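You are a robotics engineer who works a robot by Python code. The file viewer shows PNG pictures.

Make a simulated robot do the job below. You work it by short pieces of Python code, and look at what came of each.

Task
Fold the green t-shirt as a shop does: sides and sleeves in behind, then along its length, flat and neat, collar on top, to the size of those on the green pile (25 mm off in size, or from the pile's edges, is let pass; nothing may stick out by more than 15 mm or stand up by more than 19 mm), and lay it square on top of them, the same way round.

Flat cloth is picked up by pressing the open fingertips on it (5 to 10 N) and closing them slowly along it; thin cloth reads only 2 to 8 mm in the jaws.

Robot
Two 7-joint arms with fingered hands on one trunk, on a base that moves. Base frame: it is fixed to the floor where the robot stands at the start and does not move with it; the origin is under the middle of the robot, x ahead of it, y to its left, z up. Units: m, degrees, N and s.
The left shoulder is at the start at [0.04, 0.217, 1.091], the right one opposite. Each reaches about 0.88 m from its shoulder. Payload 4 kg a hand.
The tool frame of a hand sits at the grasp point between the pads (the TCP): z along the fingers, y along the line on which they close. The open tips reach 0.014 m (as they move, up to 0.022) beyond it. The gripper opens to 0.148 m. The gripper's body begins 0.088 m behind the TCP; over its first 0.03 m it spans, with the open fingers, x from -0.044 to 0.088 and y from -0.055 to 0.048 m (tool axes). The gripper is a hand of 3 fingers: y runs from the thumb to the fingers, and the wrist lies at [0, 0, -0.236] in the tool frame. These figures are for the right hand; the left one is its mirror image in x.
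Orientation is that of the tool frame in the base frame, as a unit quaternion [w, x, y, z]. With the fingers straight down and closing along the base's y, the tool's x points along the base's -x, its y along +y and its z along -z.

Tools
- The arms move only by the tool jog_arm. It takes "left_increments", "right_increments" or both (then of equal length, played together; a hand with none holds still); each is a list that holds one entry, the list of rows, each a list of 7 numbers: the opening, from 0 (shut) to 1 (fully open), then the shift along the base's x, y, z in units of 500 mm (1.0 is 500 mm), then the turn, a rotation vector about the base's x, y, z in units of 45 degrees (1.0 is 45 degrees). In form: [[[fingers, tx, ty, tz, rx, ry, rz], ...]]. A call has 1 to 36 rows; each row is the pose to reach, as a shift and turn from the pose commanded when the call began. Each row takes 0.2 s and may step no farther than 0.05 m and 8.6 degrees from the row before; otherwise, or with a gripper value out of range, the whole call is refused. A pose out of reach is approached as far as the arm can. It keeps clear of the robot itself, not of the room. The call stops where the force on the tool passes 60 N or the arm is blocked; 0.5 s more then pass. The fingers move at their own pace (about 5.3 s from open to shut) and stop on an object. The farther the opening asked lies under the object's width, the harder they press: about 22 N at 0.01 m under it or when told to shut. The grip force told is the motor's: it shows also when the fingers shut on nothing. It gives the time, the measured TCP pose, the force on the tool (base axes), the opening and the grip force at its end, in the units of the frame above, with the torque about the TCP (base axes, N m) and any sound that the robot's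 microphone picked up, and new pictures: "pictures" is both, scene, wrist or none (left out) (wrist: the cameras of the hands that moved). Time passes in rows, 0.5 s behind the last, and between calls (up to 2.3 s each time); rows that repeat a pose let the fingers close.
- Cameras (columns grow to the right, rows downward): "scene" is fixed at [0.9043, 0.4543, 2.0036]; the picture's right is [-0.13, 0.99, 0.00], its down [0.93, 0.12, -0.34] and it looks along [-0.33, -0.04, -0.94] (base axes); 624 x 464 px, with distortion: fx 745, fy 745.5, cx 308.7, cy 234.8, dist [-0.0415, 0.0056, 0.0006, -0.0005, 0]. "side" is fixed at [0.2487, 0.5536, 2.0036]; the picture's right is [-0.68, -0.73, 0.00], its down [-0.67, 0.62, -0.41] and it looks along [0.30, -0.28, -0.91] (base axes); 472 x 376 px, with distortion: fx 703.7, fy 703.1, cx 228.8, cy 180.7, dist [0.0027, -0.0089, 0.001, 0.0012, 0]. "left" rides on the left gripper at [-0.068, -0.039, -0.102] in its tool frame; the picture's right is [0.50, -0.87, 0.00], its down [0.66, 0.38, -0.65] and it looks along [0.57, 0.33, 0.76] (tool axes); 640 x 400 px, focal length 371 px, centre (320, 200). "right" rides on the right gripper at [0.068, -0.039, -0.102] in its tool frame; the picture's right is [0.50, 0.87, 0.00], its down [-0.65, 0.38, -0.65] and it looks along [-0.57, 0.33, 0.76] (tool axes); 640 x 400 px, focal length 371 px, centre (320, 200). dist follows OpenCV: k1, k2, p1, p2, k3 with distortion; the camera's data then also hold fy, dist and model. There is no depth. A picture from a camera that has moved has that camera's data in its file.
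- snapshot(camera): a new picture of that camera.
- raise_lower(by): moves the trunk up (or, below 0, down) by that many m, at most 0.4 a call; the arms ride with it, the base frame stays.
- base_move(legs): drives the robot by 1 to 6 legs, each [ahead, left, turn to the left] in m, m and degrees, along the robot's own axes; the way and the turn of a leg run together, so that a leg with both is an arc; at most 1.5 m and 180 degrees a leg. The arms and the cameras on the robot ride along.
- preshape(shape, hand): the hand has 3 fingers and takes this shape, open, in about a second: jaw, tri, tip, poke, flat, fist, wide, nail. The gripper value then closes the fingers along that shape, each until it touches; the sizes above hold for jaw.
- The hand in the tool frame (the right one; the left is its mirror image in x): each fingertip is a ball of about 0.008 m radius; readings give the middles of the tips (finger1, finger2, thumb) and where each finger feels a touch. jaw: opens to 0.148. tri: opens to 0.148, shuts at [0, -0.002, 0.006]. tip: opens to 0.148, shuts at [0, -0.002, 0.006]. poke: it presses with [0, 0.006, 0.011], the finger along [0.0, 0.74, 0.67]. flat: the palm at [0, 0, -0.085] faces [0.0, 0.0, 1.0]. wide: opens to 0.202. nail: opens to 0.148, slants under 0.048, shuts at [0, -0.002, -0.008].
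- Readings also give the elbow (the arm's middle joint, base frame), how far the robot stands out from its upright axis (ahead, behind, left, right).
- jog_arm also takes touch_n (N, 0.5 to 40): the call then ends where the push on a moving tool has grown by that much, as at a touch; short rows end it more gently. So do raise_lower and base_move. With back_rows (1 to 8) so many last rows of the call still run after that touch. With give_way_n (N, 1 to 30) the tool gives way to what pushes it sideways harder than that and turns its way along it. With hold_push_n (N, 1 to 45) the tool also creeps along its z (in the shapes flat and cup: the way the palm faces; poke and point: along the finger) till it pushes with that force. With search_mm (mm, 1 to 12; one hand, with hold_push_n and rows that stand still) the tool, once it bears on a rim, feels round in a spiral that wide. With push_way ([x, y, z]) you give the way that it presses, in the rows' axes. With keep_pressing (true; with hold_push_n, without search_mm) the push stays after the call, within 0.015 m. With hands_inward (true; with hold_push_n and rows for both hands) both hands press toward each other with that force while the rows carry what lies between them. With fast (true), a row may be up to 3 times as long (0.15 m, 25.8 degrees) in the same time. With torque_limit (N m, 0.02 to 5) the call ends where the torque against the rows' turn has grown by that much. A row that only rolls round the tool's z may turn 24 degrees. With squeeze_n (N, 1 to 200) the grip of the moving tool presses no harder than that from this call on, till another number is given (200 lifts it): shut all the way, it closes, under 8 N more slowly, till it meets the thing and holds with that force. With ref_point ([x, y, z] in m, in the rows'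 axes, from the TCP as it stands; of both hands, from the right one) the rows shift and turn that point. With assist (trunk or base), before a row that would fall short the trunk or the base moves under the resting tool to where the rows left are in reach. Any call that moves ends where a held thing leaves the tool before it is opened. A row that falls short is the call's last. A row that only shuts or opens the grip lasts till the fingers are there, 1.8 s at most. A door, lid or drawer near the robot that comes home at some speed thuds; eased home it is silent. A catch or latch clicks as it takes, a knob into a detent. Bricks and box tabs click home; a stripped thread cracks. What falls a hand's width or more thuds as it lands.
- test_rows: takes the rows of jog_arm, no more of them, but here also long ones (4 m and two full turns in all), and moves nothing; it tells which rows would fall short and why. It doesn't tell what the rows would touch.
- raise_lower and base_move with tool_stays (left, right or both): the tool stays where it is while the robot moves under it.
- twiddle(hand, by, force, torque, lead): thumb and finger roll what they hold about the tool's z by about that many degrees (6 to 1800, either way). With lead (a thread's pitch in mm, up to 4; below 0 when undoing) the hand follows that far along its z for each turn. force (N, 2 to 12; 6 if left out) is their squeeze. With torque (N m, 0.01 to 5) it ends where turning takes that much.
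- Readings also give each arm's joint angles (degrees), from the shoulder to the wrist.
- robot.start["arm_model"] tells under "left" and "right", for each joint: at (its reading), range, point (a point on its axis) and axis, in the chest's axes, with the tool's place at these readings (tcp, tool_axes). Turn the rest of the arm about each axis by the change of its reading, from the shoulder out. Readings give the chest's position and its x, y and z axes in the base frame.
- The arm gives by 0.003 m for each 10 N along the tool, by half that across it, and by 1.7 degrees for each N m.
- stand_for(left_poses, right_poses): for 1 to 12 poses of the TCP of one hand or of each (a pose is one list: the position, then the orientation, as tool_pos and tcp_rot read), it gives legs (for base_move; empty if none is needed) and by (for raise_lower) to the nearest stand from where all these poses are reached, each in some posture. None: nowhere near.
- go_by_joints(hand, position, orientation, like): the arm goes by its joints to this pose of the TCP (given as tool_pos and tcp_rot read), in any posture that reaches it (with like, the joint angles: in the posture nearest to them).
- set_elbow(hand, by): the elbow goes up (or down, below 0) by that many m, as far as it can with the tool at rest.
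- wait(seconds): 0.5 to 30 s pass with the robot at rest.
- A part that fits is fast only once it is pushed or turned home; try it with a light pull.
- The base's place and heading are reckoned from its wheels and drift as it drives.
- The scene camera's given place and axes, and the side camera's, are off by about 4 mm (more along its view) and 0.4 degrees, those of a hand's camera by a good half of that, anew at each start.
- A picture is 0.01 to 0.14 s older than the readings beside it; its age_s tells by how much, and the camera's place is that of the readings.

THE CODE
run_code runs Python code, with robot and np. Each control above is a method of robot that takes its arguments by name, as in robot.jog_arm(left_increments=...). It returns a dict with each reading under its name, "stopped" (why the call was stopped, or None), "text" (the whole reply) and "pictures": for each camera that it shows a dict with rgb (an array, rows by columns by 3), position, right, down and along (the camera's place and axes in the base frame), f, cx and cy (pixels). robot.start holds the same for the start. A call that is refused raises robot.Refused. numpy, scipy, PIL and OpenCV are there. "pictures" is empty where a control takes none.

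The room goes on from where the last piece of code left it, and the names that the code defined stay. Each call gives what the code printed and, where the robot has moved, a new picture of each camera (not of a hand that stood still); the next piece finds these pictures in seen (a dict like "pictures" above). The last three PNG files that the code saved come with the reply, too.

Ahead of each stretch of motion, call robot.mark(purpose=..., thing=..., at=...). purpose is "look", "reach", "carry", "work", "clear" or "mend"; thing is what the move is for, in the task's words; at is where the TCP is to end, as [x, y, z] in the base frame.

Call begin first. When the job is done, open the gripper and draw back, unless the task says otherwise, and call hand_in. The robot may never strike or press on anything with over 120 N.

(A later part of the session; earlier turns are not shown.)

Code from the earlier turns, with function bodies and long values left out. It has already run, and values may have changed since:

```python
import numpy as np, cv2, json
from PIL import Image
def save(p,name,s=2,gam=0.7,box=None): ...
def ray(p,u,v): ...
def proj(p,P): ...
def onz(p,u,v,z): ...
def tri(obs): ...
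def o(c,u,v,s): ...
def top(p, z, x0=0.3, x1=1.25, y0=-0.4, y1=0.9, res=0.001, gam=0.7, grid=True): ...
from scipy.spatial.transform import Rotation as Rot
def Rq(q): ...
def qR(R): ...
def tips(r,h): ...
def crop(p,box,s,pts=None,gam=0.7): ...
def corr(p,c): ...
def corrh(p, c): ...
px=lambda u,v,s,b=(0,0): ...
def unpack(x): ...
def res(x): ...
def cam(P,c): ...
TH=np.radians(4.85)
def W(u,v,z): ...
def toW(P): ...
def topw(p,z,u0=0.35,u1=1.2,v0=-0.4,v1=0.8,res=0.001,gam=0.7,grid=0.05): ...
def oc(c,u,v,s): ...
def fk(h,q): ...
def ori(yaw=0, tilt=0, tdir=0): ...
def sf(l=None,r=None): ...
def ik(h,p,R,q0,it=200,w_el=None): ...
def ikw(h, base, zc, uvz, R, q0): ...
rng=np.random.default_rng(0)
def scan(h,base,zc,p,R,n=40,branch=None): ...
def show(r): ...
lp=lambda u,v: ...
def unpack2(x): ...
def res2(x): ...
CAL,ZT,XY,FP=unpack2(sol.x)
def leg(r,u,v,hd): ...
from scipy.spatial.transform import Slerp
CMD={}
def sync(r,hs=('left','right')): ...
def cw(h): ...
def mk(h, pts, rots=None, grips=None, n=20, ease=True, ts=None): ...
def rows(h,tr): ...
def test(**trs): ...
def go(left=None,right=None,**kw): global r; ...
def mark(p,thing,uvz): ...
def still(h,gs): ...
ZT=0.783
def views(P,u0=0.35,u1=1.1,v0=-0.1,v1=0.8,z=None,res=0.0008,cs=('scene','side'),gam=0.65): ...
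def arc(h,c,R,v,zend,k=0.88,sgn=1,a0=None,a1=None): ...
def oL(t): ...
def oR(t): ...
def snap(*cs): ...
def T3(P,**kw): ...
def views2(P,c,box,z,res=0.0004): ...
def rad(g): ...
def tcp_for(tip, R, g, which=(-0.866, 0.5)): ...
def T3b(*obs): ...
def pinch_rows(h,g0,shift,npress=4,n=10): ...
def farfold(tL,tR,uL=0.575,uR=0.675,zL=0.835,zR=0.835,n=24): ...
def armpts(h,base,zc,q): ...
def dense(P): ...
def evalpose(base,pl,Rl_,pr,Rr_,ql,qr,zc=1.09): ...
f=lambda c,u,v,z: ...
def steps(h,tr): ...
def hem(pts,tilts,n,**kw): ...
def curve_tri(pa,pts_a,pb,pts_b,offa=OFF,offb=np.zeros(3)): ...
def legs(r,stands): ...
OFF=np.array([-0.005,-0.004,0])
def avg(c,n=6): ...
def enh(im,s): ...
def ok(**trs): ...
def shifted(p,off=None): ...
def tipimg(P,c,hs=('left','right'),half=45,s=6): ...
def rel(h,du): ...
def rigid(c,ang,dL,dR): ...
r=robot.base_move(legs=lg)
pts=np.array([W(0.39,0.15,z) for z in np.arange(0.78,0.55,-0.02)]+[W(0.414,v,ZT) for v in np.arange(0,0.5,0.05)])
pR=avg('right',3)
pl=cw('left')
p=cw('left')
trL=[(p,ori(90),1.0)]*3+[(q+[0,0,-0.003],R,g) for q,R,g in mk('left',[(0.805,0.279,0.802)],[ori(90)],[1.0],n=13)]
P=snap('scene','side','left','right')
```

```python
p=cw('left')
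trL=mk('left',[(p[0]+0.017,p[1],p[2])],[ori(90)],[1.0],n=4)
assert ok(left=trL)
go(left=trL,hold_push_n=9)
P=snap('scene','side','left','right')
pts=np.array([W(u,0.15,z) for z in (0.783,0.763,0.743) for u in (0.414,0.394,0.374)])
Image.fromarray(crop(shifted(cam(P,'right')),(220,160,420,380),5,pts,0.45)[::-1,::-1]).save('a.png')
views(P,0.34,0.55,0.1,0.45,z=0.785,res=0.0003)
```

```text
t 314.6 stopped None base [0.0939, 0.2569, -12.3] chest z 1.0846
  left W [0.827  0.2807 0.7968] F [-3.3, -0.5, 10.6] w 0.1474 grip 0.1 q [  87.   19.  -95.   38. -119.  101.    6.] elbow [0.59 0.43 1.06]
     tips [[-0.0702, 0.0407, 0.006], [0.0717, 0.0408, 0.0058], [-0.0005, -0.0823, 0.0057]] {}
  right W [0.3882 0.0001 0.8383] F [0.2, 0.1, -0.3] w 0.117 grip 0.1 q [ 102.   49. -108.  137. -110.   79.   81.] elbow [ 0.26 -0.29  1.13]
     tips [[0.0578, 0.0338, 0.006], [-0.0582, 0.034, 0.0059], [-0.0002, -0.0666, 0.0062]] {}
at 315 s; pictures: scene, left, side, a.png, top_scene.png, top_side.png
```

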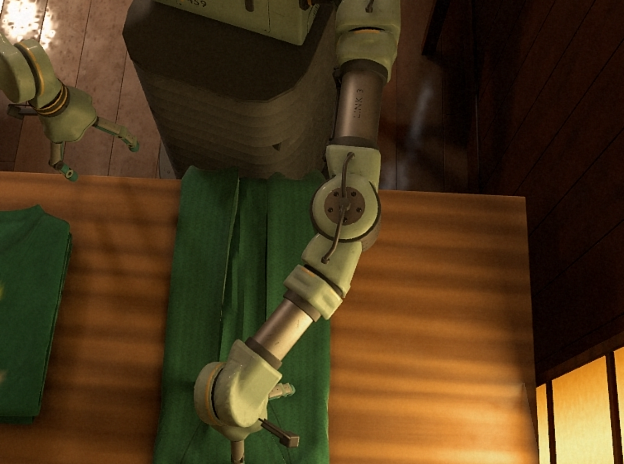

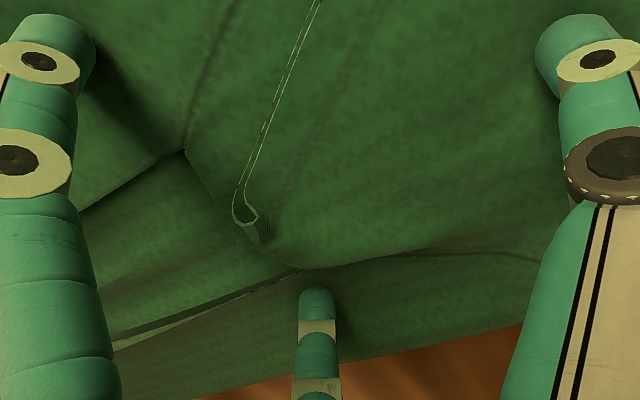

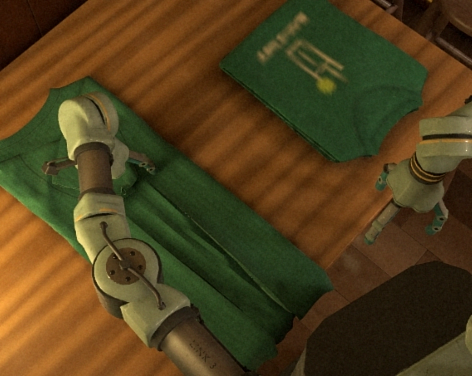

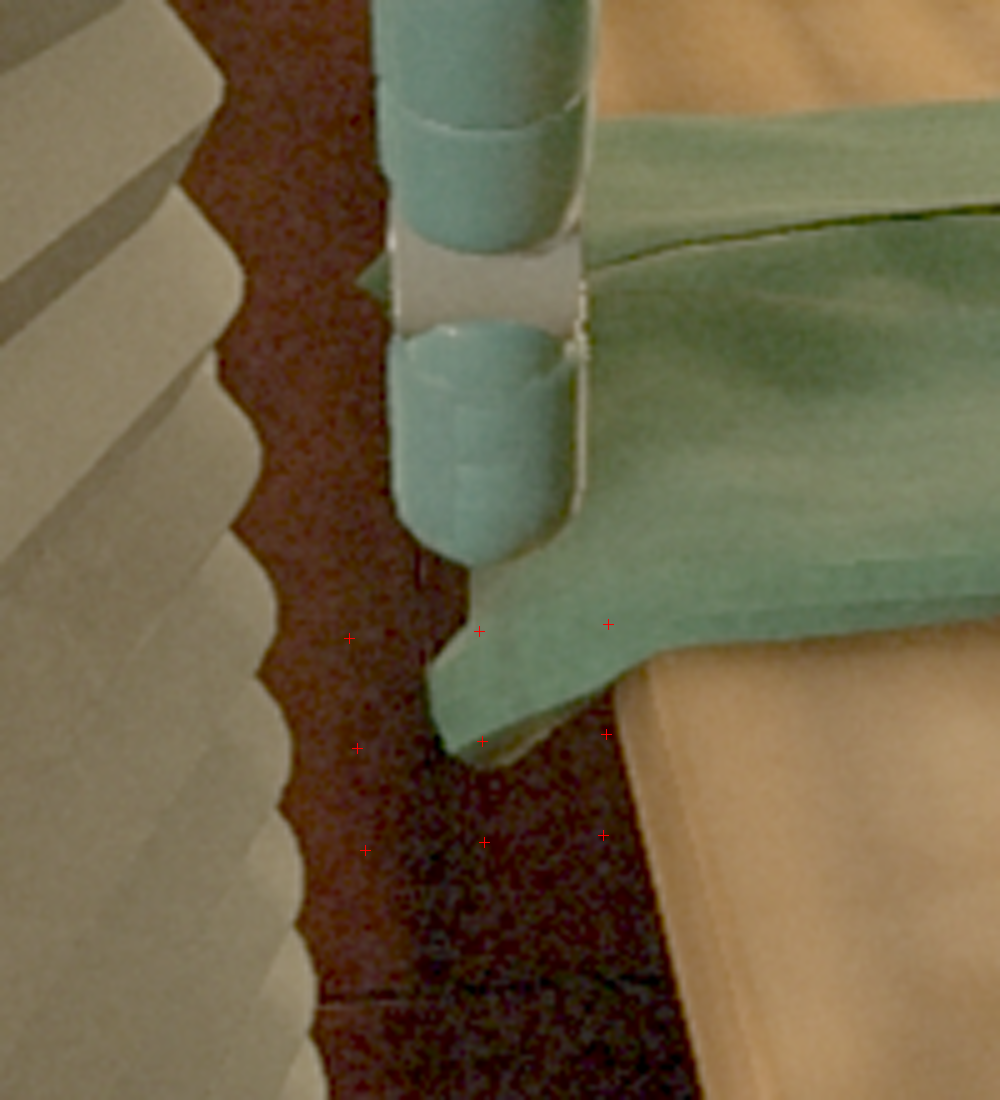

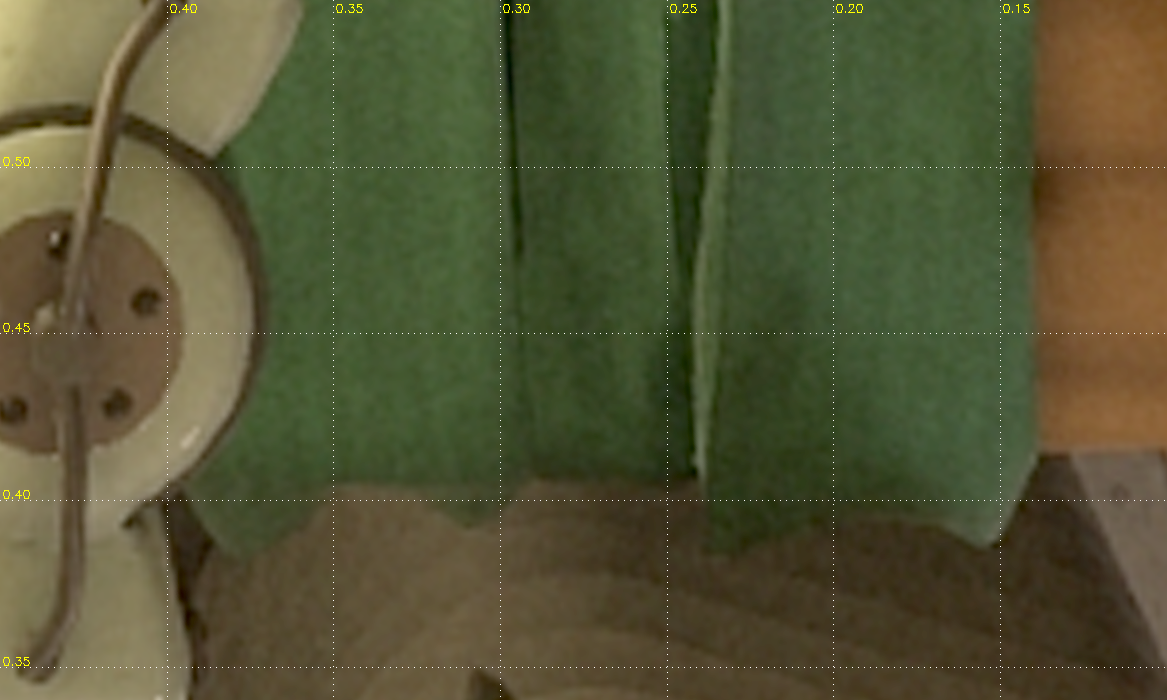

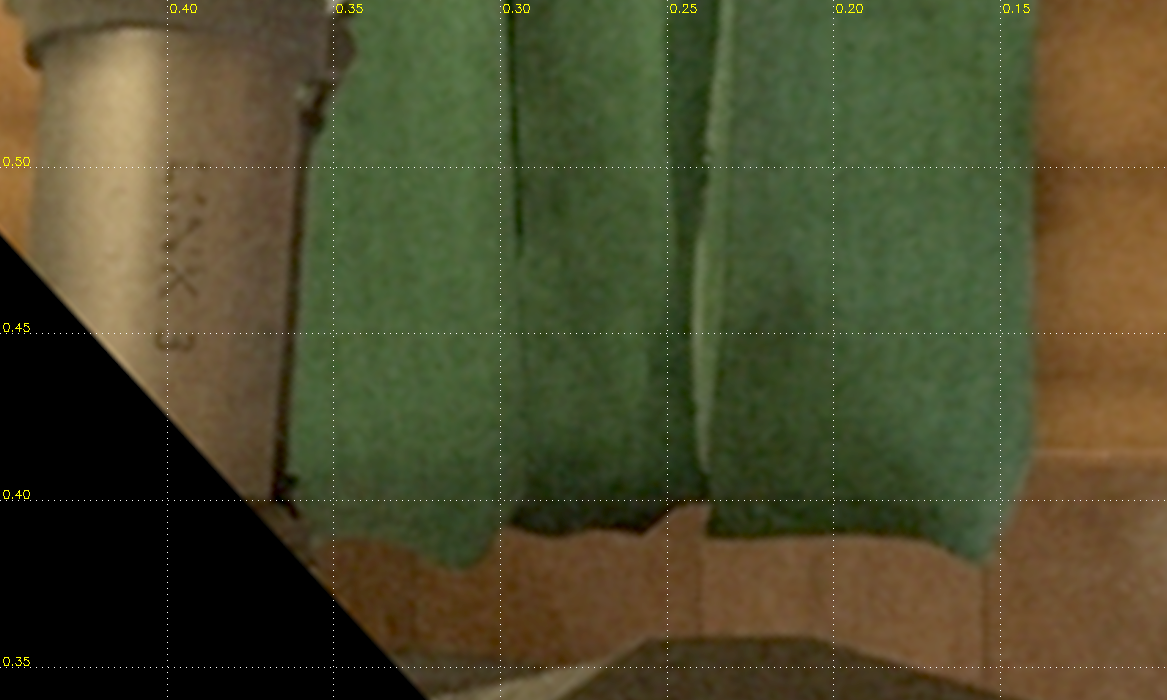

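```python
print(r['trunk travel left (down, up)'])
# finger knuckles from the right camera, in the tool frame
def knuck(px_,h='right'):
    pos=np.array([0.068,-0.039,-0.102]);rt=np.array([0.50,0.87,0]);dn=np.array([-0.65,0.38,-0.65]);al=np.array([-0.57,0.33,0.76])
    d=al+rt*(px_[0]-320)/371+dn*(px_[1]-200)/371
    rad_=np.array([0.866,0.5,0]);nrm=np.array([0.5,-0.866,0])
    t=(0.009-pos@nrm)/(d@nrm);p=pos+t*d;return round(p@rad_,4),round(p[2],4)
for g,ks in [(0,[(392,142),(486,183)]),(0.27,[(446,120),(541,172)]),(0.42,[(485,104),(580,166)]),(0.8,[(566,79),(637,165)])]:
    print(g,[knuck(k) for k in ks])
for zc in (1.087,1.02,0.97):
  for bu in (-0.08,-0.02):
    for tl in (50,58,65):
        ql,qr,s=evalpose((bu,0.27,0),(0.40,0.35,0.79),ori(140,tl,-10),(0.40,0.19,0.79),ori(40,tl,10),np.array([60,30,-60,110,-150,70,60.]),np.array([60,30,-60,110,-150,70,60.]),zc=zc)
        print(zc,bu,tl,ql.round(),qr.round(),s)
```

```text
[-0.256, 0.25]
0 [(np.float64(0.0288), np.float64(-0.0126)), (np.float64(0.0453), np.float64(-0.0414))]
0.27 [(np.float64(0.0439), np.float64(-0.0139)), (np.float64(0.0549), np.float64(-0.0441))]
0.42 [(np.float64(0.0539), np.float64(-0.0148)), (np.float64(0.0607), np.float64(-0.0462))]
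0.8 [(np.float64(0.0707), np.float64(-0.0194)), (np.float64(0.0674), np.float64(-0.0506))]
1.087 -0.08 50 [ 112.    7. -140.  128. -164.   76.  172.] [ 112.    7. -140.  128. -164.   77.  172.] err 0.063 0.062 arms 0.133 column 0.116 0.115 Lelbow v 0.51
1.087 -0.08 58 [ 113.    3. -139.  127. -164.   82.  172.] [ 113.    3. -139.  127. -164.   82.  172.] err 0.096 0.095 arms 0.105 column 0.111 0.110 Lelbow v 0.49
1.087 -0.08 65 [ -14.  -23.    8.  127. -164.   56.   -3.] [ -14.  -23.    8.  127. -164.   55.   -3.] err 0.079 0.080 arms 0.155 column 0.000 0.000 Lelbow v 0.35
1.087 -0.02 50 [ 112.    5. -136.  137. -164.   89.  172.] [ 112.    4. -135.  137. -164.   89.  172.] err 0.077 0.076 arms 0.119 column 0.069 0.068 Lelbow v 0.49
1.087 -0.02 58 [ 112.   -1. -135.  136. -164.   96.  172.] [ 112.   -1. -134.  136. -164.   96.  172.] err 0.109 0.108 arms 0.078 column 0.060 0.059 Lelbow v 0.46
1.087 -0.02 65 [ -26.  -23.    4.  136. -164.   55.   -2.] [ -26.  -23.    4.  136. -164.   54.   -2.] err 0.070 0.070 arms 0.152 column 0.000 0.000 Lelbow v 0.35
1.02 -0.08 50 [ 120.   11. -138.  135. -164.   77.  172.] [ 120.   11. -138.  135. -164.   78.  172.] err 0.038 0.037 arms 0.152 column 0.098 0.097 Lelbow v 0.54
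1.02 -0.08 58 [ 121.    8. -137.  135. -164.   83.  172.] [ 121.    7. -136.  134. -164.   83.  172.] err 0.071 0.070 arms 0.130 column 0.092 0.091 Lelbow v 0.51
1.02 -0.08 65 [ 122.    4. -136.  134. -164.   88.  172.] [ 122.    3. -136.  134. -164.   89.  172.] err 0.099 0.098 arms 0.107 column 0.085 0.085 Lelbow v 0.49
1.02 -0.02 50 [ 119.    9. -132.  144. -164.   90.  172.] [ 119.    8. -132.  144. -164.   91.  172.] err 0.050 0.049 arms 0.139 column 0.047 0.045 Lelbow v 0.52
1.02 -0.02 58 [ 120.    4. -130.  144. -164.   97.  172.] [ 120.    4. -130.  144. -164.   97.  172.] err 0.081 0.080 arms 0.118 column 0.038 0.036 Lelbow v 0.49
1.02 -0.02 65 [ 121.   -0. -129.  144. -164.  104.  172.] [ 121.   -0. -129.  144. -164.  104.  172.] err 0.108 0.107 arms 0.092 column 0.028 0.026 Lelbow v 0.46
0.97 -0.08 50 [ 126.   14. -137.  139. -164.   78.  172.] [ 126.   14. -136.  139. -164.   78.  172.] err 0.017 0.016 arms 0.166 column 0.087 0.086 Lelbow v 0.55
0.97 -0.08 58 [ 127.   11. -135.  139. -164.   83.  172.] [ 127.   11. -135.  139. -164.   83.  172.] err 0.050 0.049 arms 0.146 column 0.079 0.079 Lelbow v 0.54
0.97 -0.08 65 [ 128.    8. -134.  139. -164.   88.  172.] [ 128.    7. -134.  138. -164.   88.  172.] err 0.078 0.077 arms 0.126 column 0.072 0.072 Lelbow v 0.51
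0.97 -0.02 50 [ 123.   11. -132.  144. -164.   88.  172.] [ 123.   10. -132.  144. -164.   88.  172.] err 0.039 0.037 arms 0.139 column 0.051 0.050 Lelbow v 0.53
0.97 -0.02 58 [ 124.    7. -130.  144. -164.   95.  172.] [ 124.    6. -129.  144. -164.   95.  172.] err 0.064 0.062 arms 0.116 column 0.039 0.038 Lelbow v 0.50
0.97 -0.02 65 [ 125.    2. -128.  144. -164.  102.  172.] [ 125.    2. -128.  144. -164.  102.  172.] err 0.088 0.087 arms 0.095 column 0.027 0.025 Lelbow v 0.47
at 315 s; pictures: none, as the robot has not moved
```

```python
def scan2(h,base,zc,p,R,n=60):
    out=[]
    for i in range(n):
        q0=np.array([rng.uniform(-30,130),rng.uniform(-10,80),rng.uniform(-130,40),rng.uniform(60,135),rng.uniform(-160,160),rng.uniform(-120,120),rng.uniform(-160,160)])
        q,e,el=ikw(h,base,zc,p,R,q0)
        if e<1e-3 and q[1]>5: out.append(np.r_[q,el])
    return np.array(out)
for zc in (1.087,0.98):
  for yaw in (150,30,270):
    o=scan2('left',(-0.08,0.27,0),zc,(0.40,0.35,0.79),ori(yaw-10,52,-10))
    print('zc',zc,'yaw',yaw,len(o))
    if len(o):
        for nm,m in [('q5<0,q6>0',(o[:,4]<0)&(o[:,5]>0)),('q5>0,q6>0',(o[:,4]>0)&(o[:,5]>0)),('q6<0',o[:,5]<0)]:
            x=o[m]
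            if len(x):
                x=x[np.argsort(x[:,9])]
                for y in x[[0,-1]]: print('   ',nm,y[:7].round(),y[7:].round(2))
```

```text
zc 1.087 yaw 150 29
    q5>0,q6>0 [ 15.  11. -35. 135. 136. 116.  49.] [0.08 0.54 0.75]
    q5>0,q6>0 [ 52.  33. -82. 135. 147. 116. 100.] [0.22 0.66 0.89]
    q6<0 [  14.    9.  -32.  135.   32. -115.  -58.] [0.07 0.52 0.74]
    q6<0 [ 103.    9. -147.  135.   43.  -98.   55.] [0.32 0.53 1.15]
zc 1.087 yaw 30 21
    q5>0,q6>0 [ 18.  14. -38. 135. 137. 116. -67.] [0.1  0.56 0.75]
    q5>0,q6>0 [ 101.   13. -143.  135.  163.  100.   49.] [0.32 0.55 1.13]
    q6<0 [  24.   21.  -47.  135.   37. -117. -157.] [0.13 0.59 0.78]
    q6<0 [ 103.    9. -147.  135.   43.  -98.  -66.] [0.32 0.53 1.15]
zc 1.087 yaw 270 25
    q5>0,q6>0 [  27.   23.  -51.  135.  139.  117. -172.] [0.14 0.61 0.79]
    q5>0,q6>0 [ 103.    9. -147.  135.  164.   98.  -65.] [0.32 0.53 1.15]
    q6<0 [  12.    6.  -30.  135.   31. -114.   57.] [0.07 0.51 0.74]
    q6<0 [  95.   20. -135.  135.   45. -103.  161.] [0.32 0.59 1.1 ]
zc 0.98 yaw 150 20
    q5>0,q6>0 [ 37.  12. -39. 142. 112. 164.  23.] [0.2  0.54 0.71]
    q5>0,q6>0 [ 78.  32. -88. 142. 164. 125. 108.] [0.28 0.65 0.92]
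    q6<0 [  37.   12.  -39.  142.   81. -164.   -8.] [0.2  0.54 0.71]
    q6<0 [ 121.   13. -140.  142.   53.  -88.   46.] [0.28 0.55 1.15]
zc 0.98 yaw 30 19
    q5>0,q6>0 [ 37.  12. -39. 142. 112. 164. -97.] [0.2  0.54 0.71]
    q5>0,q6>0 [ 78.  32. -88. 142. 164. 125. -12.] [0.28 0.65 0.92]
    q6<0 [  41.   17.  -44.  142.   81. -160. -124.] [0.21 0.57 0.73]
    q6<0 [ 126.    6. -147.  142.   48.  -82.  -66.] [0.27 0.51 1.18]
zc 0.98 yaw 270 27
    q5>0,q6>0 [ 47.  22. -52. 142. 131. 153. 172.] [0.23 0.6  0.76]
    q5>0,q6>0 [  78.   32.  -88.  142.  164.  125. -132.] [0.28 0.65 0.92]
    q6<0 [  42.   18.  -46.  142.   81. -158.  118.] [0.22 0.58 0.74]
    q6<0 [ 125.    8. -146.  142.   49.  -83.  172.] [0.27 0.52 1.17]
at 315 s; pictures: none, as the robot has not moved
```

```python
def best(h,base,zc,p,R,n=14):
    out=[]
    for i in range(n):
        q0=np.array([rng.uniform(70,135),rng.uniform(0,60),rng.uniform(-145,-85),rng.uniform(90,135),rng.uniform(-160,-110),rng.uniform(40,100),rng.uniform(-100,150)])
        q,e,el=ikw(h,base,zc,p,R,q0)
        if e<1e-3 and q[5]>0 and q[4]<0: out.append(np.r_[q,el])
    if not out: return None
    o=np.array(out);return o[np.argmax(o[:,4])]
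for zc in (1.087,1.0):
  for bu in (-0.10,):
    for td in (-15,-30,-45):
      for tl in (45,52,60):
        o=best('left',(bu,0.27,0),zc,(0.40,0.35,0.79),ori(30+td,tl,td))
        print(zc,bu,td,tl,None if o is None else (o[:7].round(),o[7:].round(2)))
```

```text
1.087 -0.1 -15 45 None
1.087 -0.1 -15 52 None
1.087 -0.1 -15 60 None
1.087 -0.1 -30 45 None
1.087 -0.1 -30 52 None
1.087 -0.1 -30 60 None
1.087 -0.1 -45 45 (array([  74.,   47.,  -97.,  124., -157.,   54.,  -25.]), array([0.2 , 0.73, 1.01]))
1.087 -0.1 -45 52 (array([  52.,   48.,  -74.,  125., -161.,   56.,  -37.]), array([0.16, 0.74, 0.93]))
1.087 -0.1 -45 60 (array([  36.,   47.,  -58.,  125., -163.,   51.,  -45.]), array([0.11, 0.73, 0.88]))
1.0 -0.1 -15 45 None
1.0 -0.1 -15 52 None
1.0 -0.1 -15 60 None
1.0 -0.1 -30 45 (array([  92.,   42., -103.,  133., -162.,   75.,   -5.]), array([0.23, 0.71, 1.  ]))
1.0 -0.1 -30 52 None
1.0 -0.1 -30 60 None
1.0 -0.1 -45 45 (array([  75.,   48.,  -81.,  129., -146.,   69.,  -37.]), array([0.2 , 0.74, 0.94]))
1.0 -0.1 -45 52 (array([  72.,   51.,  -83.,  131., -153.,   60.,  -30.]), array([0.19, 0.75, 0.93]))
1.0 -0.1 -45 60 (array([  68.,   53.,  -83.,  132., -163.,   51.,  -22.]), array([0.17, 0.76, 0.91]))
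at 315 s; pictures: none, as the robot has not moved
```

```python
p=cw('left')
trL=mk('left',[(p[0]+0.009,p[1],p[2])],[ori(90)],[1.0],n=3)
assert ok(left=trL)
go(left=trL,hold_push_n=9)
P=snap('scene','side','left','right')
Image.fromarray(crop(shifted(cam(P,'right')),(220,160,420,380),5,pts,0.45)[::-1,::-1]).save('a.png')
views(P,0.34,0.55,0.1,0.45,z=0.785,res=0.0003)
```

```text
t 316.1 stopped None base [0.094, 0.257, -12.3] chest z 1.0846
  left W [0.8374 0.2806 0.7971] F [-3.6, -0.5, 9.8] w 0.1474 grip 0.1 q [  87.   16.  -95.   31. -118.  101.    1.] elbow [0.58 0.41 1.06]
     tips [[-0.0716, 0.0398, 0.0067], [0.0717, 0.0408, 0.0058], [-0.0002, -0.0822, 0.0071]] {}
  right W [ 0.3883 -0.      0.8382] F [0.3, 0.3, -0.2] w 0.117 grip 0.1 q [ 102.   49. -108.  137. -110.   79.   81.] elbow [ 0.26 -0.29  1.13]
     tips [[0.0578, 0.0338, 0.006], [-0.0582, 0.034, 0.0059], [-0.0002, -0.0666, 0.0062]] {}
at 317 s; pictures: scene, left, side, a.png, top_scene.png, top_side.png
```

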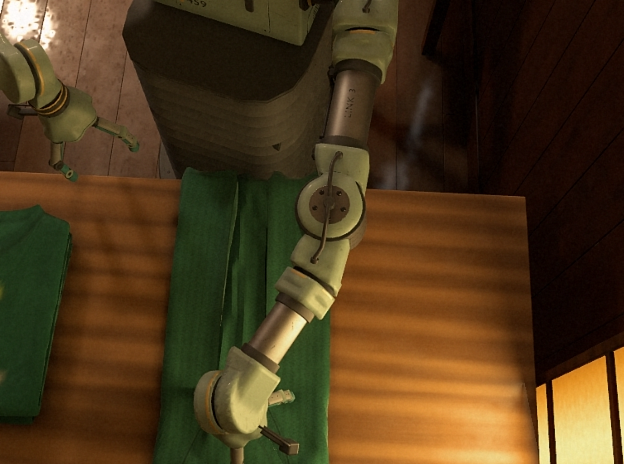

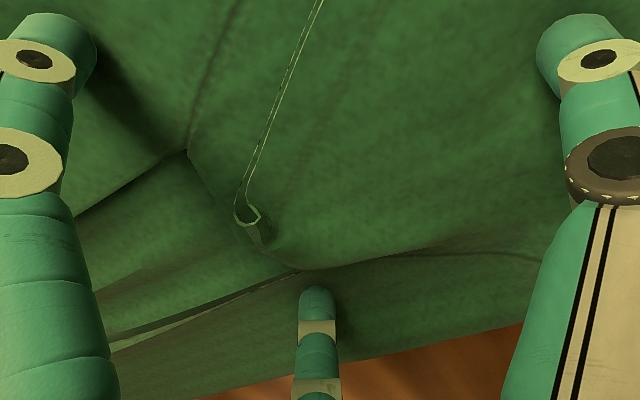

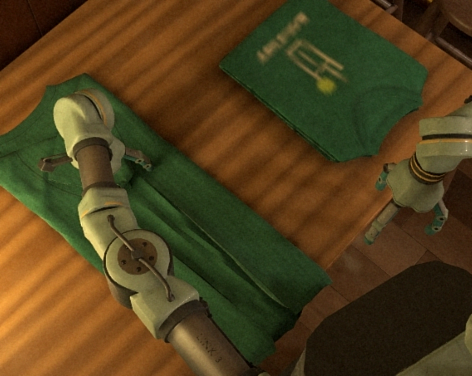

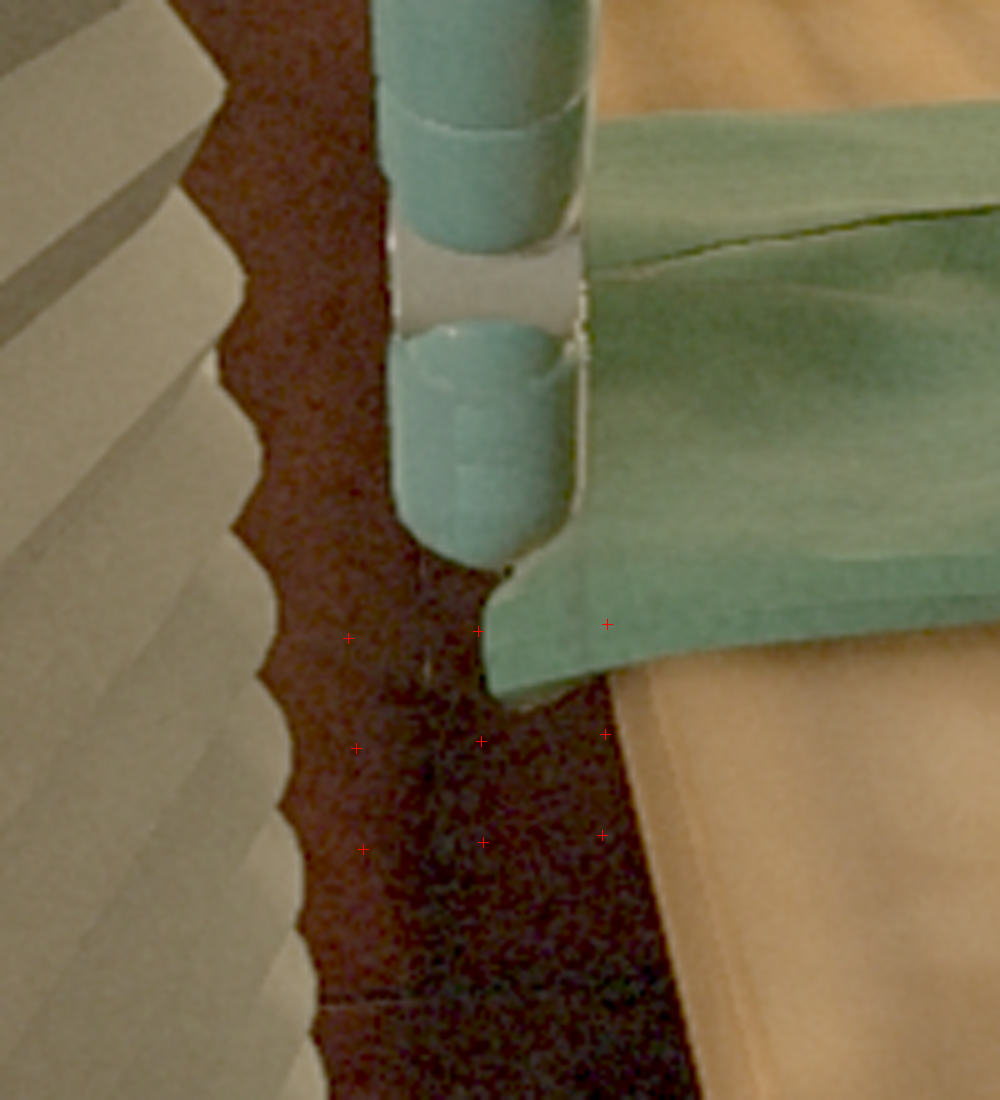

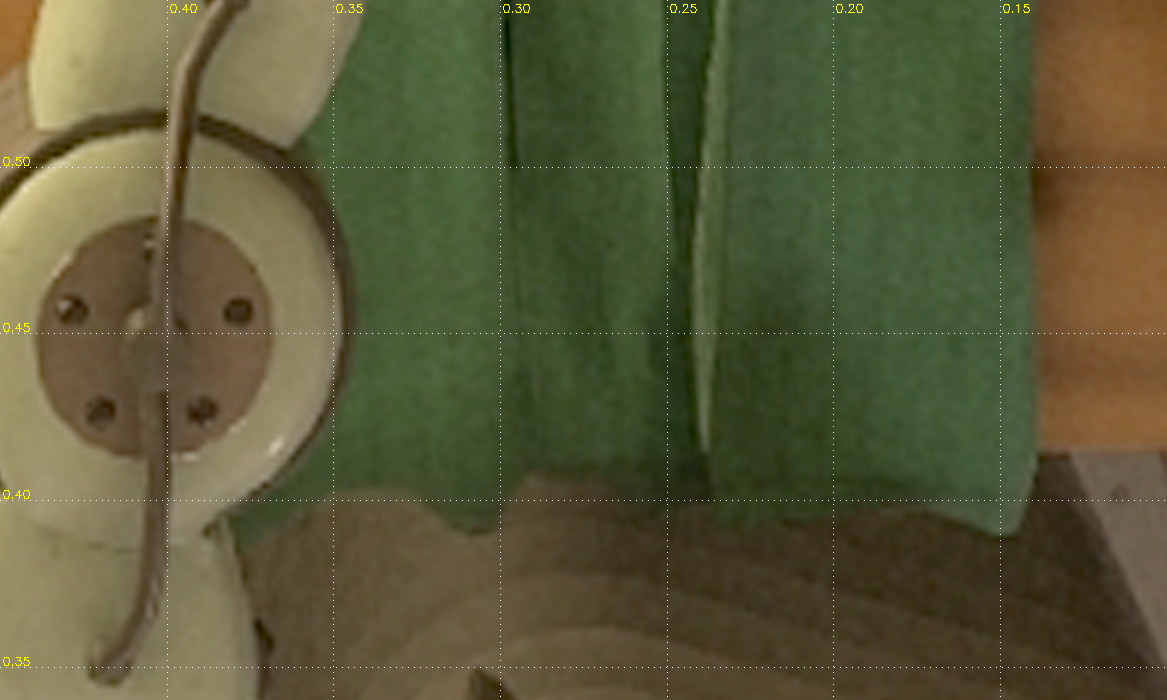

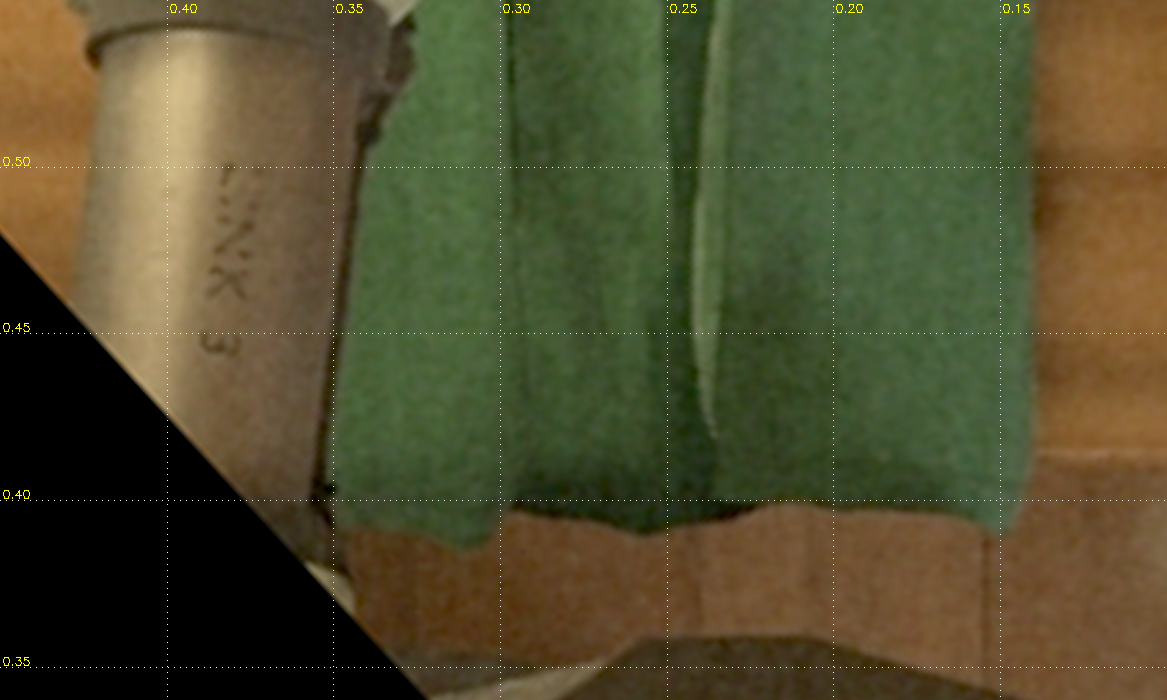

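```python
WH={'left':(-0.866,0.5),'right':(0.866,0.5)};SG={'left':1,'right':-1}
def Rg(h,tilt=50,td=42):
    return ori(150-td,tilt,-td) if h=='left' else ori(30+td,tilt,td)
def tcp_c(h,tipc,R,g):  # TCP for the centre of the lower fingertip at tipc
    return tcp_for(np.array(tipc)-[0,0,0.008],R,g,WH[h])
def basew(r):
    x,y,hd=r['robot x, y, heading'];b=toW(np.array([x,y,0.]))+OFF;return np.array([b[0],b[1],hd-np.degrees(TH)])
def back(p,R,bf,bn,dz=0):
    Q=Rot.from_euler('z',bn[2]-bf[2],degrees=True)
    return np.r_[bn[:2],0]+Q.apply(np.array(p)-np.r_[bf[:2],0])+[0,0,dz],Q*R
bn=basew(r);bf=np.array([-0.085,0.262,0]);DZ=0.085;GO=0.5
pre={};
for h,v in(('left',0.355),('right',0.187)):
    R=Rg(h);p=tcp_c(h,(0.36,v+SG[h]*0.035,0.755),R,GO);pre[h]=back(p,R,bf,bn,DZ);print(h,p.round(3),pre[h][0].round(3))
pl=cw('left');pr=cw('right')
trL=mk('left',[(pl[0]-0.008,pl[1]+0.002,0.83),(0.70,0.26,0.89),pre['left'][0]],[ori(90),Slerp([0,1],Rot.concatenate([ori(90),pre['left'][1]]))(0.45),pre['left'][1]],[1,0.8,GO],n=22,ts=[0,0.17,0.55,1])
trR=mk('right',[(0.45,0.0,0.885),pre['right'][0]],[Slerp([0,1],Rot.concatenate([CMD['right'][1],pre['right'][1]]))(0.45),pre['right'][1]],[0.65,GO],n=22,ts=[0,0.5,1])
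print(steps('left',trL),steps('right',trR));test(left=trL,right=trR)
```

```text
left [0.378 0.374 0.793] [0.587 0.217 0.878]
right [0.378 0.168 0.793] [0.526 0.021 0.878]
(np.float64(0.0268), np.float64(3.63)) (np.float64(0.0088), np.float64(3.05))
every row is in reach
left fingertips at the last pose, as now bent (base frame): [[0.541, 0.309, 0.808], [0.53, 0.204, 0.901], [0.645, 0.285, 0.901]]
right fingertips at the last pose, as now bent (base frame): [[0.493, 0.047, 0.821], [0.52, 0.13, 0.898], [0.578, 0.029, 0.898]]
at 318 s; pictures: scene, side
```

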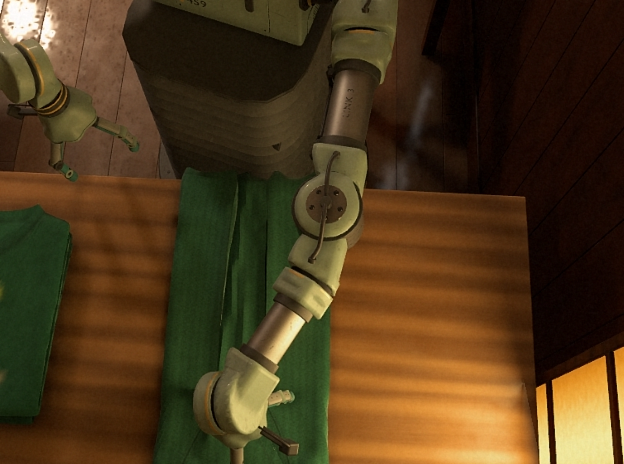

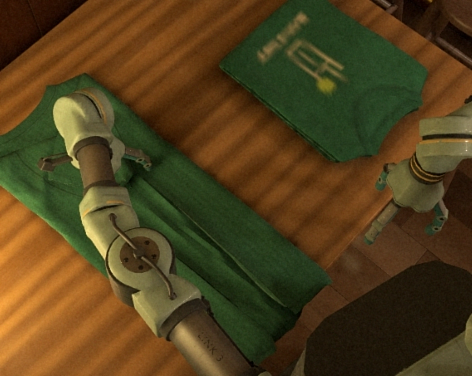

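```python
mark('reach','green t-shirt (hem at the table edge)',(0.42,0.34,0.81))
go(left=trL,right=trR)
lg=legs(r,[tuple(bf)]);print(lg)
r=robot.base_move(legs=lg);sync(r);show(r)
P=snap('scene','side','left','right')
edge=np.array([W(0.414,v,ZT) for v in np.arange(-0.38,0.75,0.02)])
Image.fromarray(np.vstack([crop(shifted(cam(P,h)),(0,0,640,400),2,edge,0.6) for h in('left','right')])).save('b.png')
Image.fromarray(np.vstack([tipimg(P,'scene'),tipimg(P,'side')])).save('a.png')
```

```text
t 322.9 stopped None base [0.094, 0.257, -12.3] chest z 1.0863
  left W [0.5895 0.2203 0.8742] F [-0.9, 0.2, 1.6] w 0.0745 grip 0.1 q [  63.   55.  -71.  140. -156.   72.   85.] elbow [0.51 0.65 0.99]
     tips [[-0.0387, 0.0231, 0.0065], [0.0388, 0.0224, 0.006], [-0.0004, -0.046, 0.006]] {}
  right W [0.5301 0.022  0.8759] F [-3.9, 1.0, 0.5] w 0.0737 grip 0.1 q [  87.   53. -100.  140. -161.   62.  106.] elbow [ 0.24 -0.3   1.07]
     tips [[0.0385, 0.0215, 0.0062], [-0.0387, 0.0221, 0.0061], [-0.0001, -0.045, 0.0058]] {}
[[-0.19714873350053047, -0.014635948390959346, 17.15]]
t 325.3 stopped None base [-0.1062, 0.2582, 4.3] chest z 1.0863
  left W [0.3781 0.3728 0.8737] F [-0.7, 0.0, 1.9] w 0.0733 grip 0.1 q [  63.   55.  -71.  140. -155.   72.   85.] elbow [0.17 0.76 0.99]
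     tips [[-0.0387, 0.0231, 0.0065], [0.0388, 0.0224, 0.006], [0.0001, -0.045, 0.006]] {}
  right W [0.3786 0.1655 0.8759] F [-3.8, -0.4, 0.1] w 0.0737 grip 0.0 q [  87.   53. -100.  139. -160.   61.  106.] elbow [ 0.2  -0.23  1.07]
     tips [[0.0385, 0.0215, 0.0062], [-0.0387, 0.0221, 0.0061], [-0.0001, -0.045, 0.0058]] {}
at 325 s; pictures: scene, right, left, side, b.png, a.png
```

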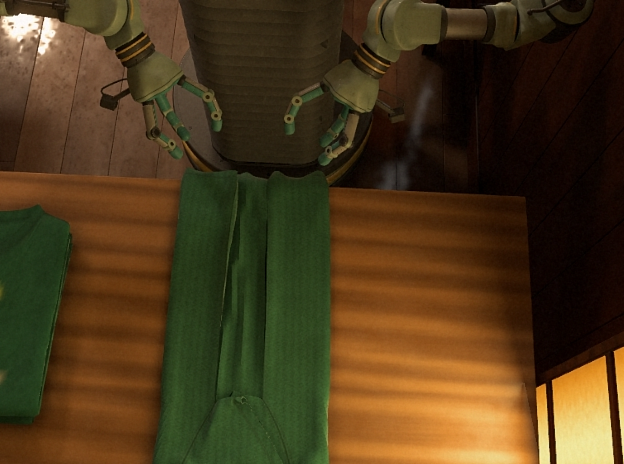

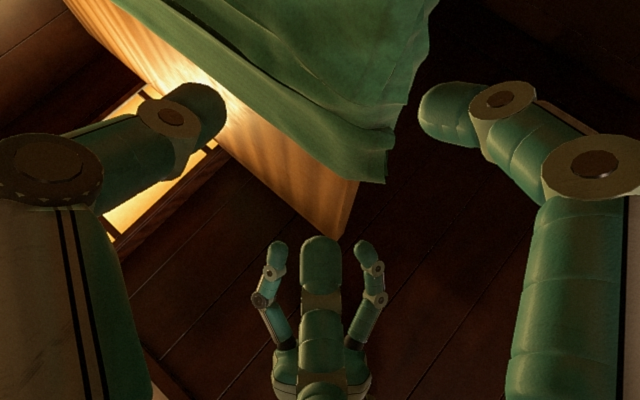

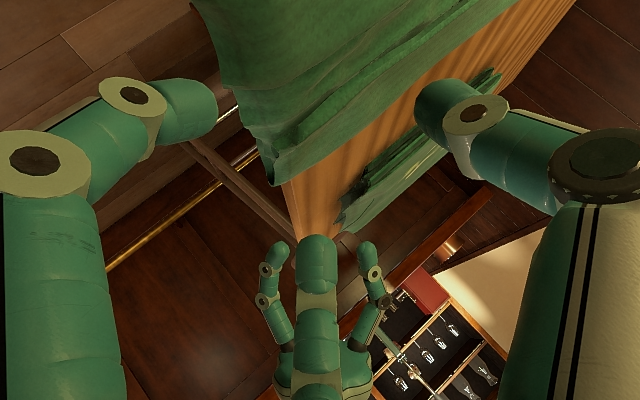

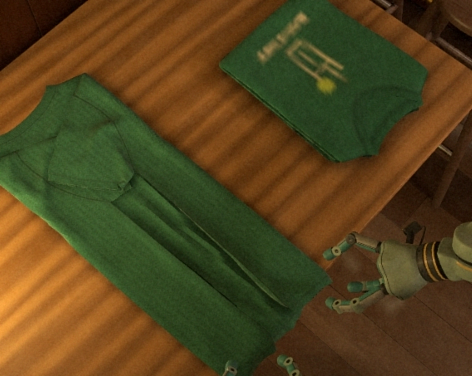

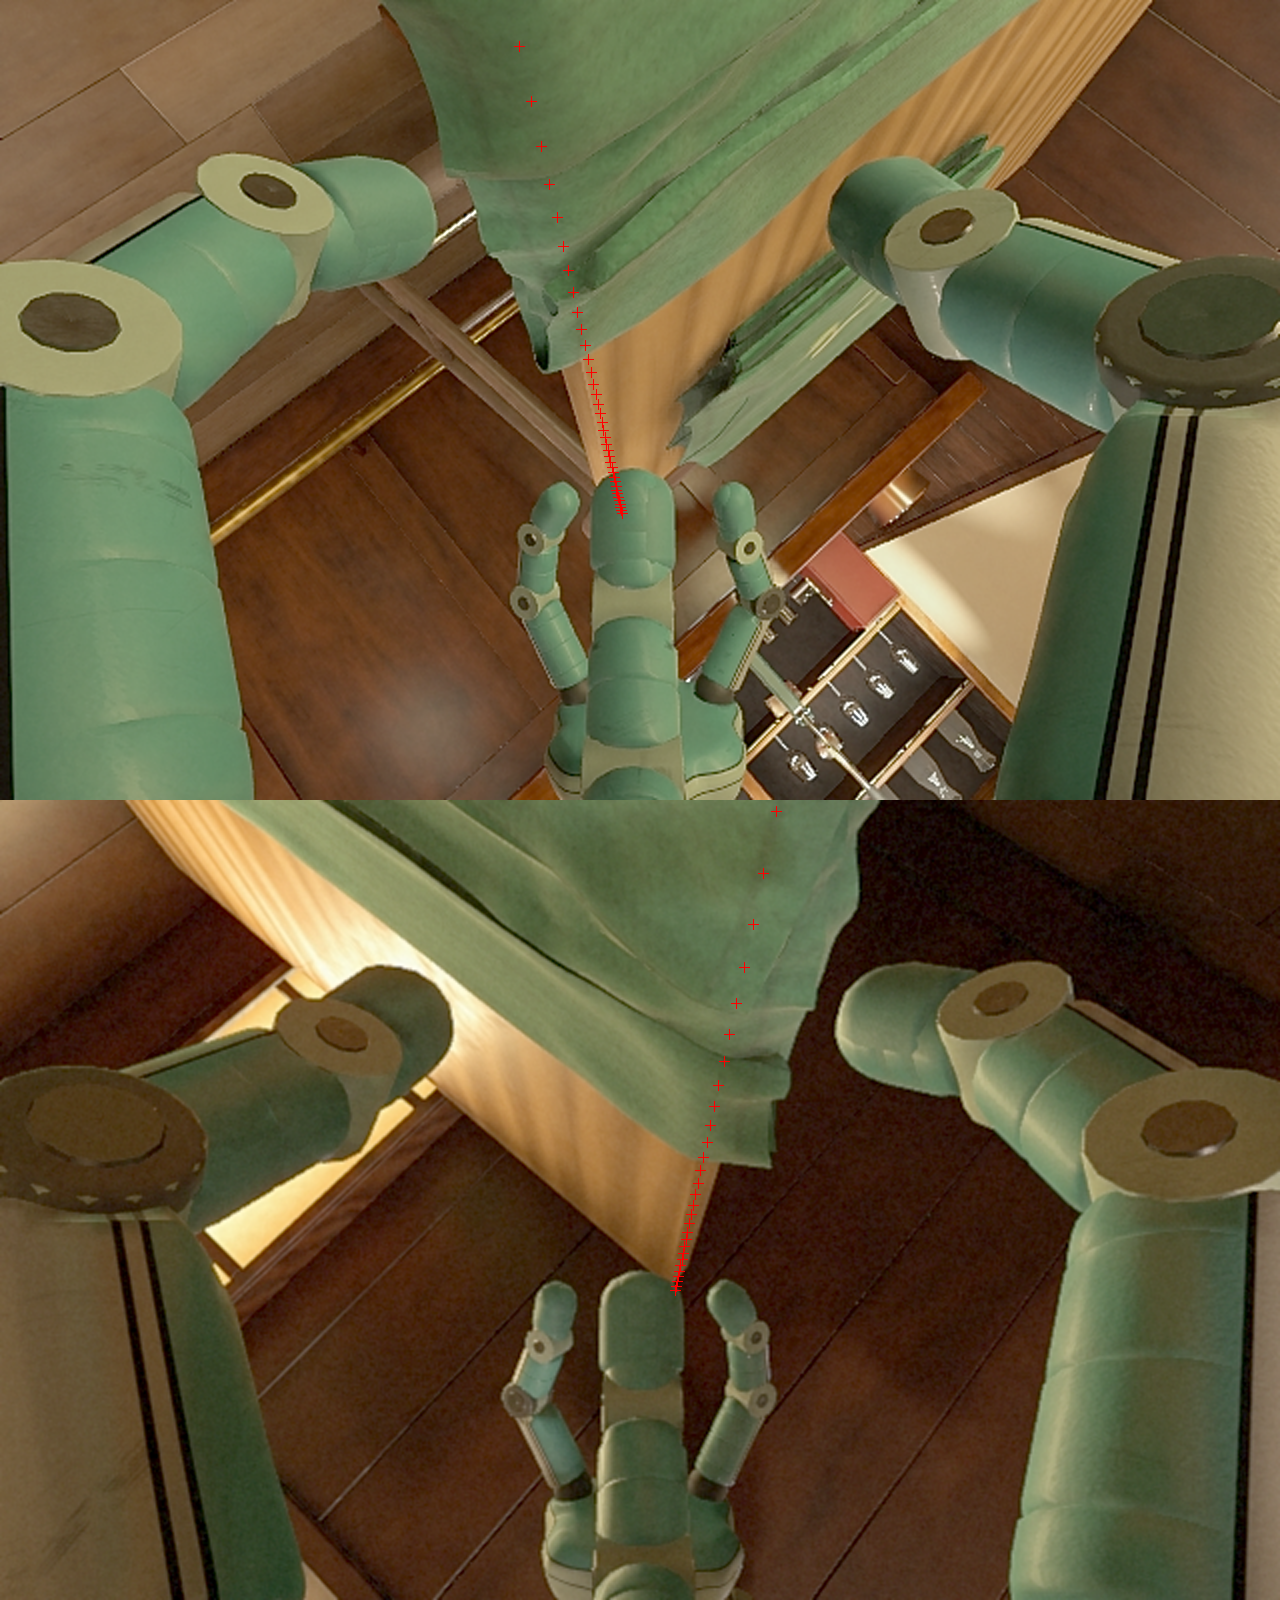

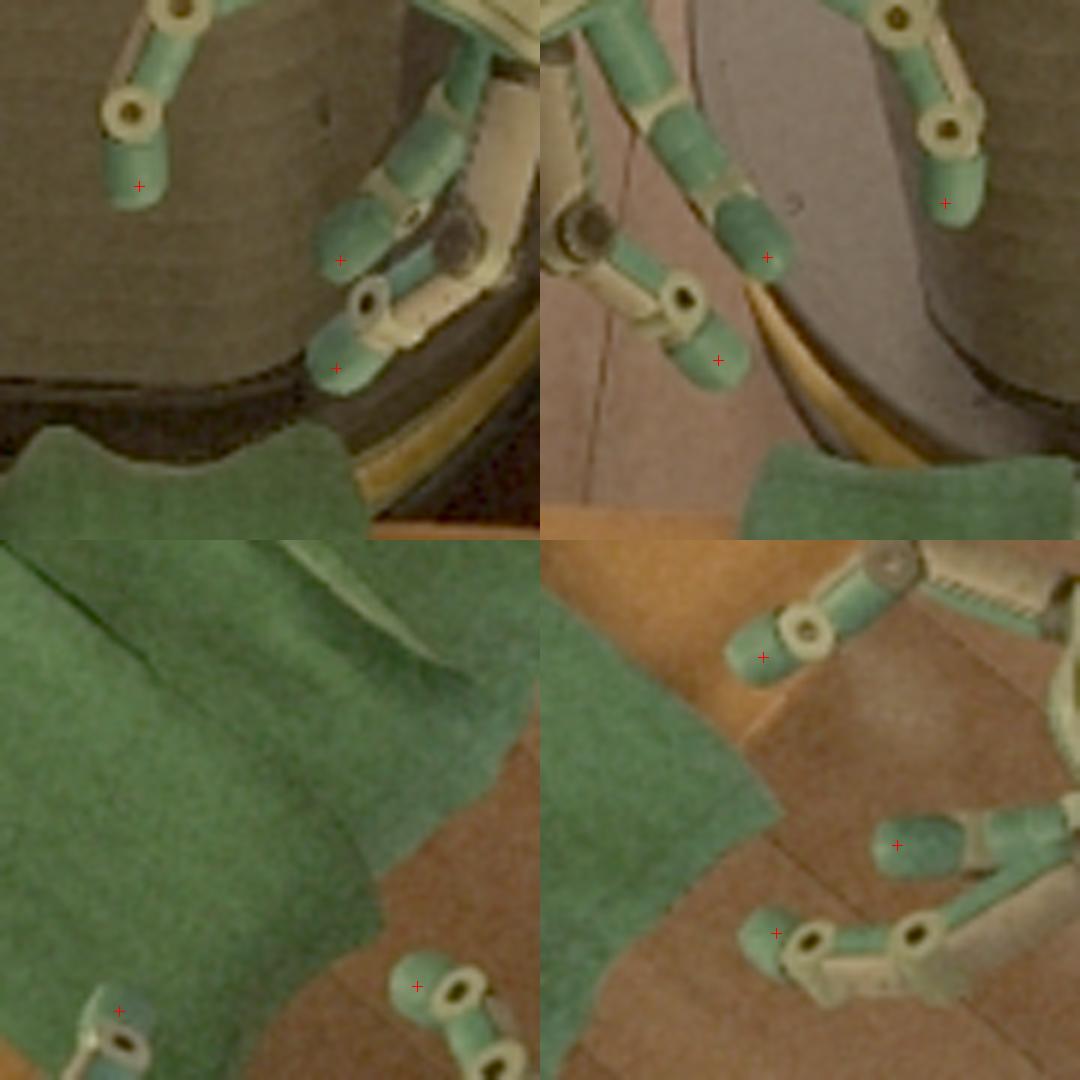

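```python
r=robot.raise_lower(by=-0.078);sync(r);show(r)
def lowtip(h):
    T=tips(r,h);return toW(T[np.argmin(T[:,2])])+OFF
print(lowtip('left'),lowtip('right'))
VG={'left':0.355,'right':0.187}
trs={}
for h in VG:
    R=Rg(h);v=VG[h];s=SG[h]
    way=[(0.386,v+s*0.012,0.756),(0.400,v+s*0.002,0.763),(0.402,v,0.778),(0.403,v,0.796)]
    trs[h]=mk(h,[tcp_c(h,w,R,GO) for w in way],[R]*4,[GO]*4,n=14)
print(ok(**trs))
```

```text
t 326.9 stopped None base [-0.1062, 0.2582, 4.3] chest z 1.0077
  left W [0.3773 0.373  0.7972] F [-0.8, 0.1, 1.8] w 0.0733 grip 0.0 q [  64.   55.  -71.  140. -155.   72.   85.] elbow [0.17 0.76 0.91]
     tips [[-0.0387, 0.0231, 0.0065], [0.0388, 0.0224, 0.006], [0.0001, -0.045, 0.006]] {}
  right W [0.3778 0.1652 0.7995] F [-4.0, 0.2, 0.7] w 0.0737 grip 0.0 q [  87.   53. -100.  140. -160.   62.  106.] elbow [ 0.2  -0.23  0.99]
     tips [[0.0385, 0.0215, 0.0062], [-0.0387, 0.0221, 0.0061], [-0.0001, -0.045, 0.0058]] {}
[0.355  0.3881 0.7587] [0.3565 0.148  0.7618]
True
at 327 s; pictures: scene, right, left, side
```

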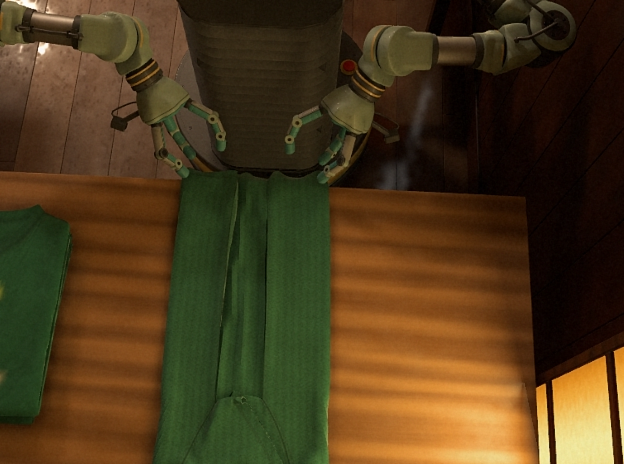

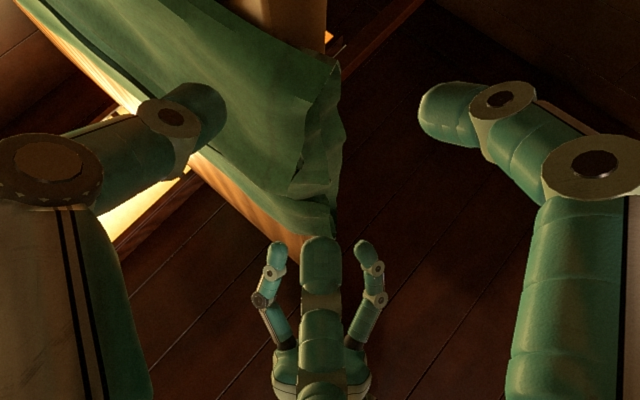

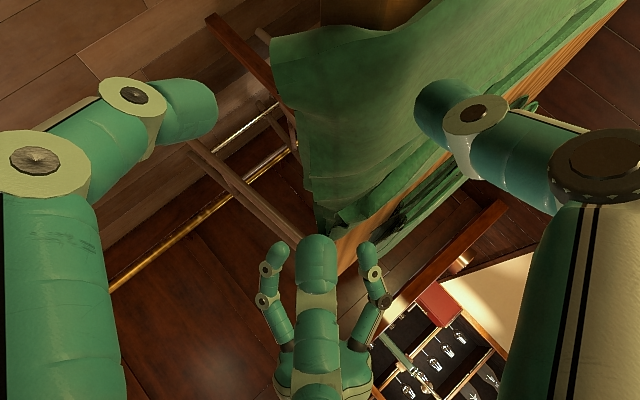

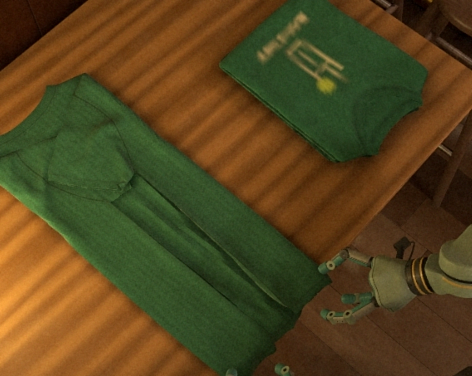

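```python
P={h:avg(h,3) for h in VG}
ims=[]
for h in VG:
    pts=np.array([W(u,VG[h],z) for u in(0.394,0.404,0.414) for z in(0.763,0.773,0.783)])
    ims.append(crop(shifted(cam(P,h)),(200,0,440,260),3,pts,0.5))
Image.fromarray(np.hstack(ims)).save('a.png')
```

```text
at 327 s; pictures: a.png
```

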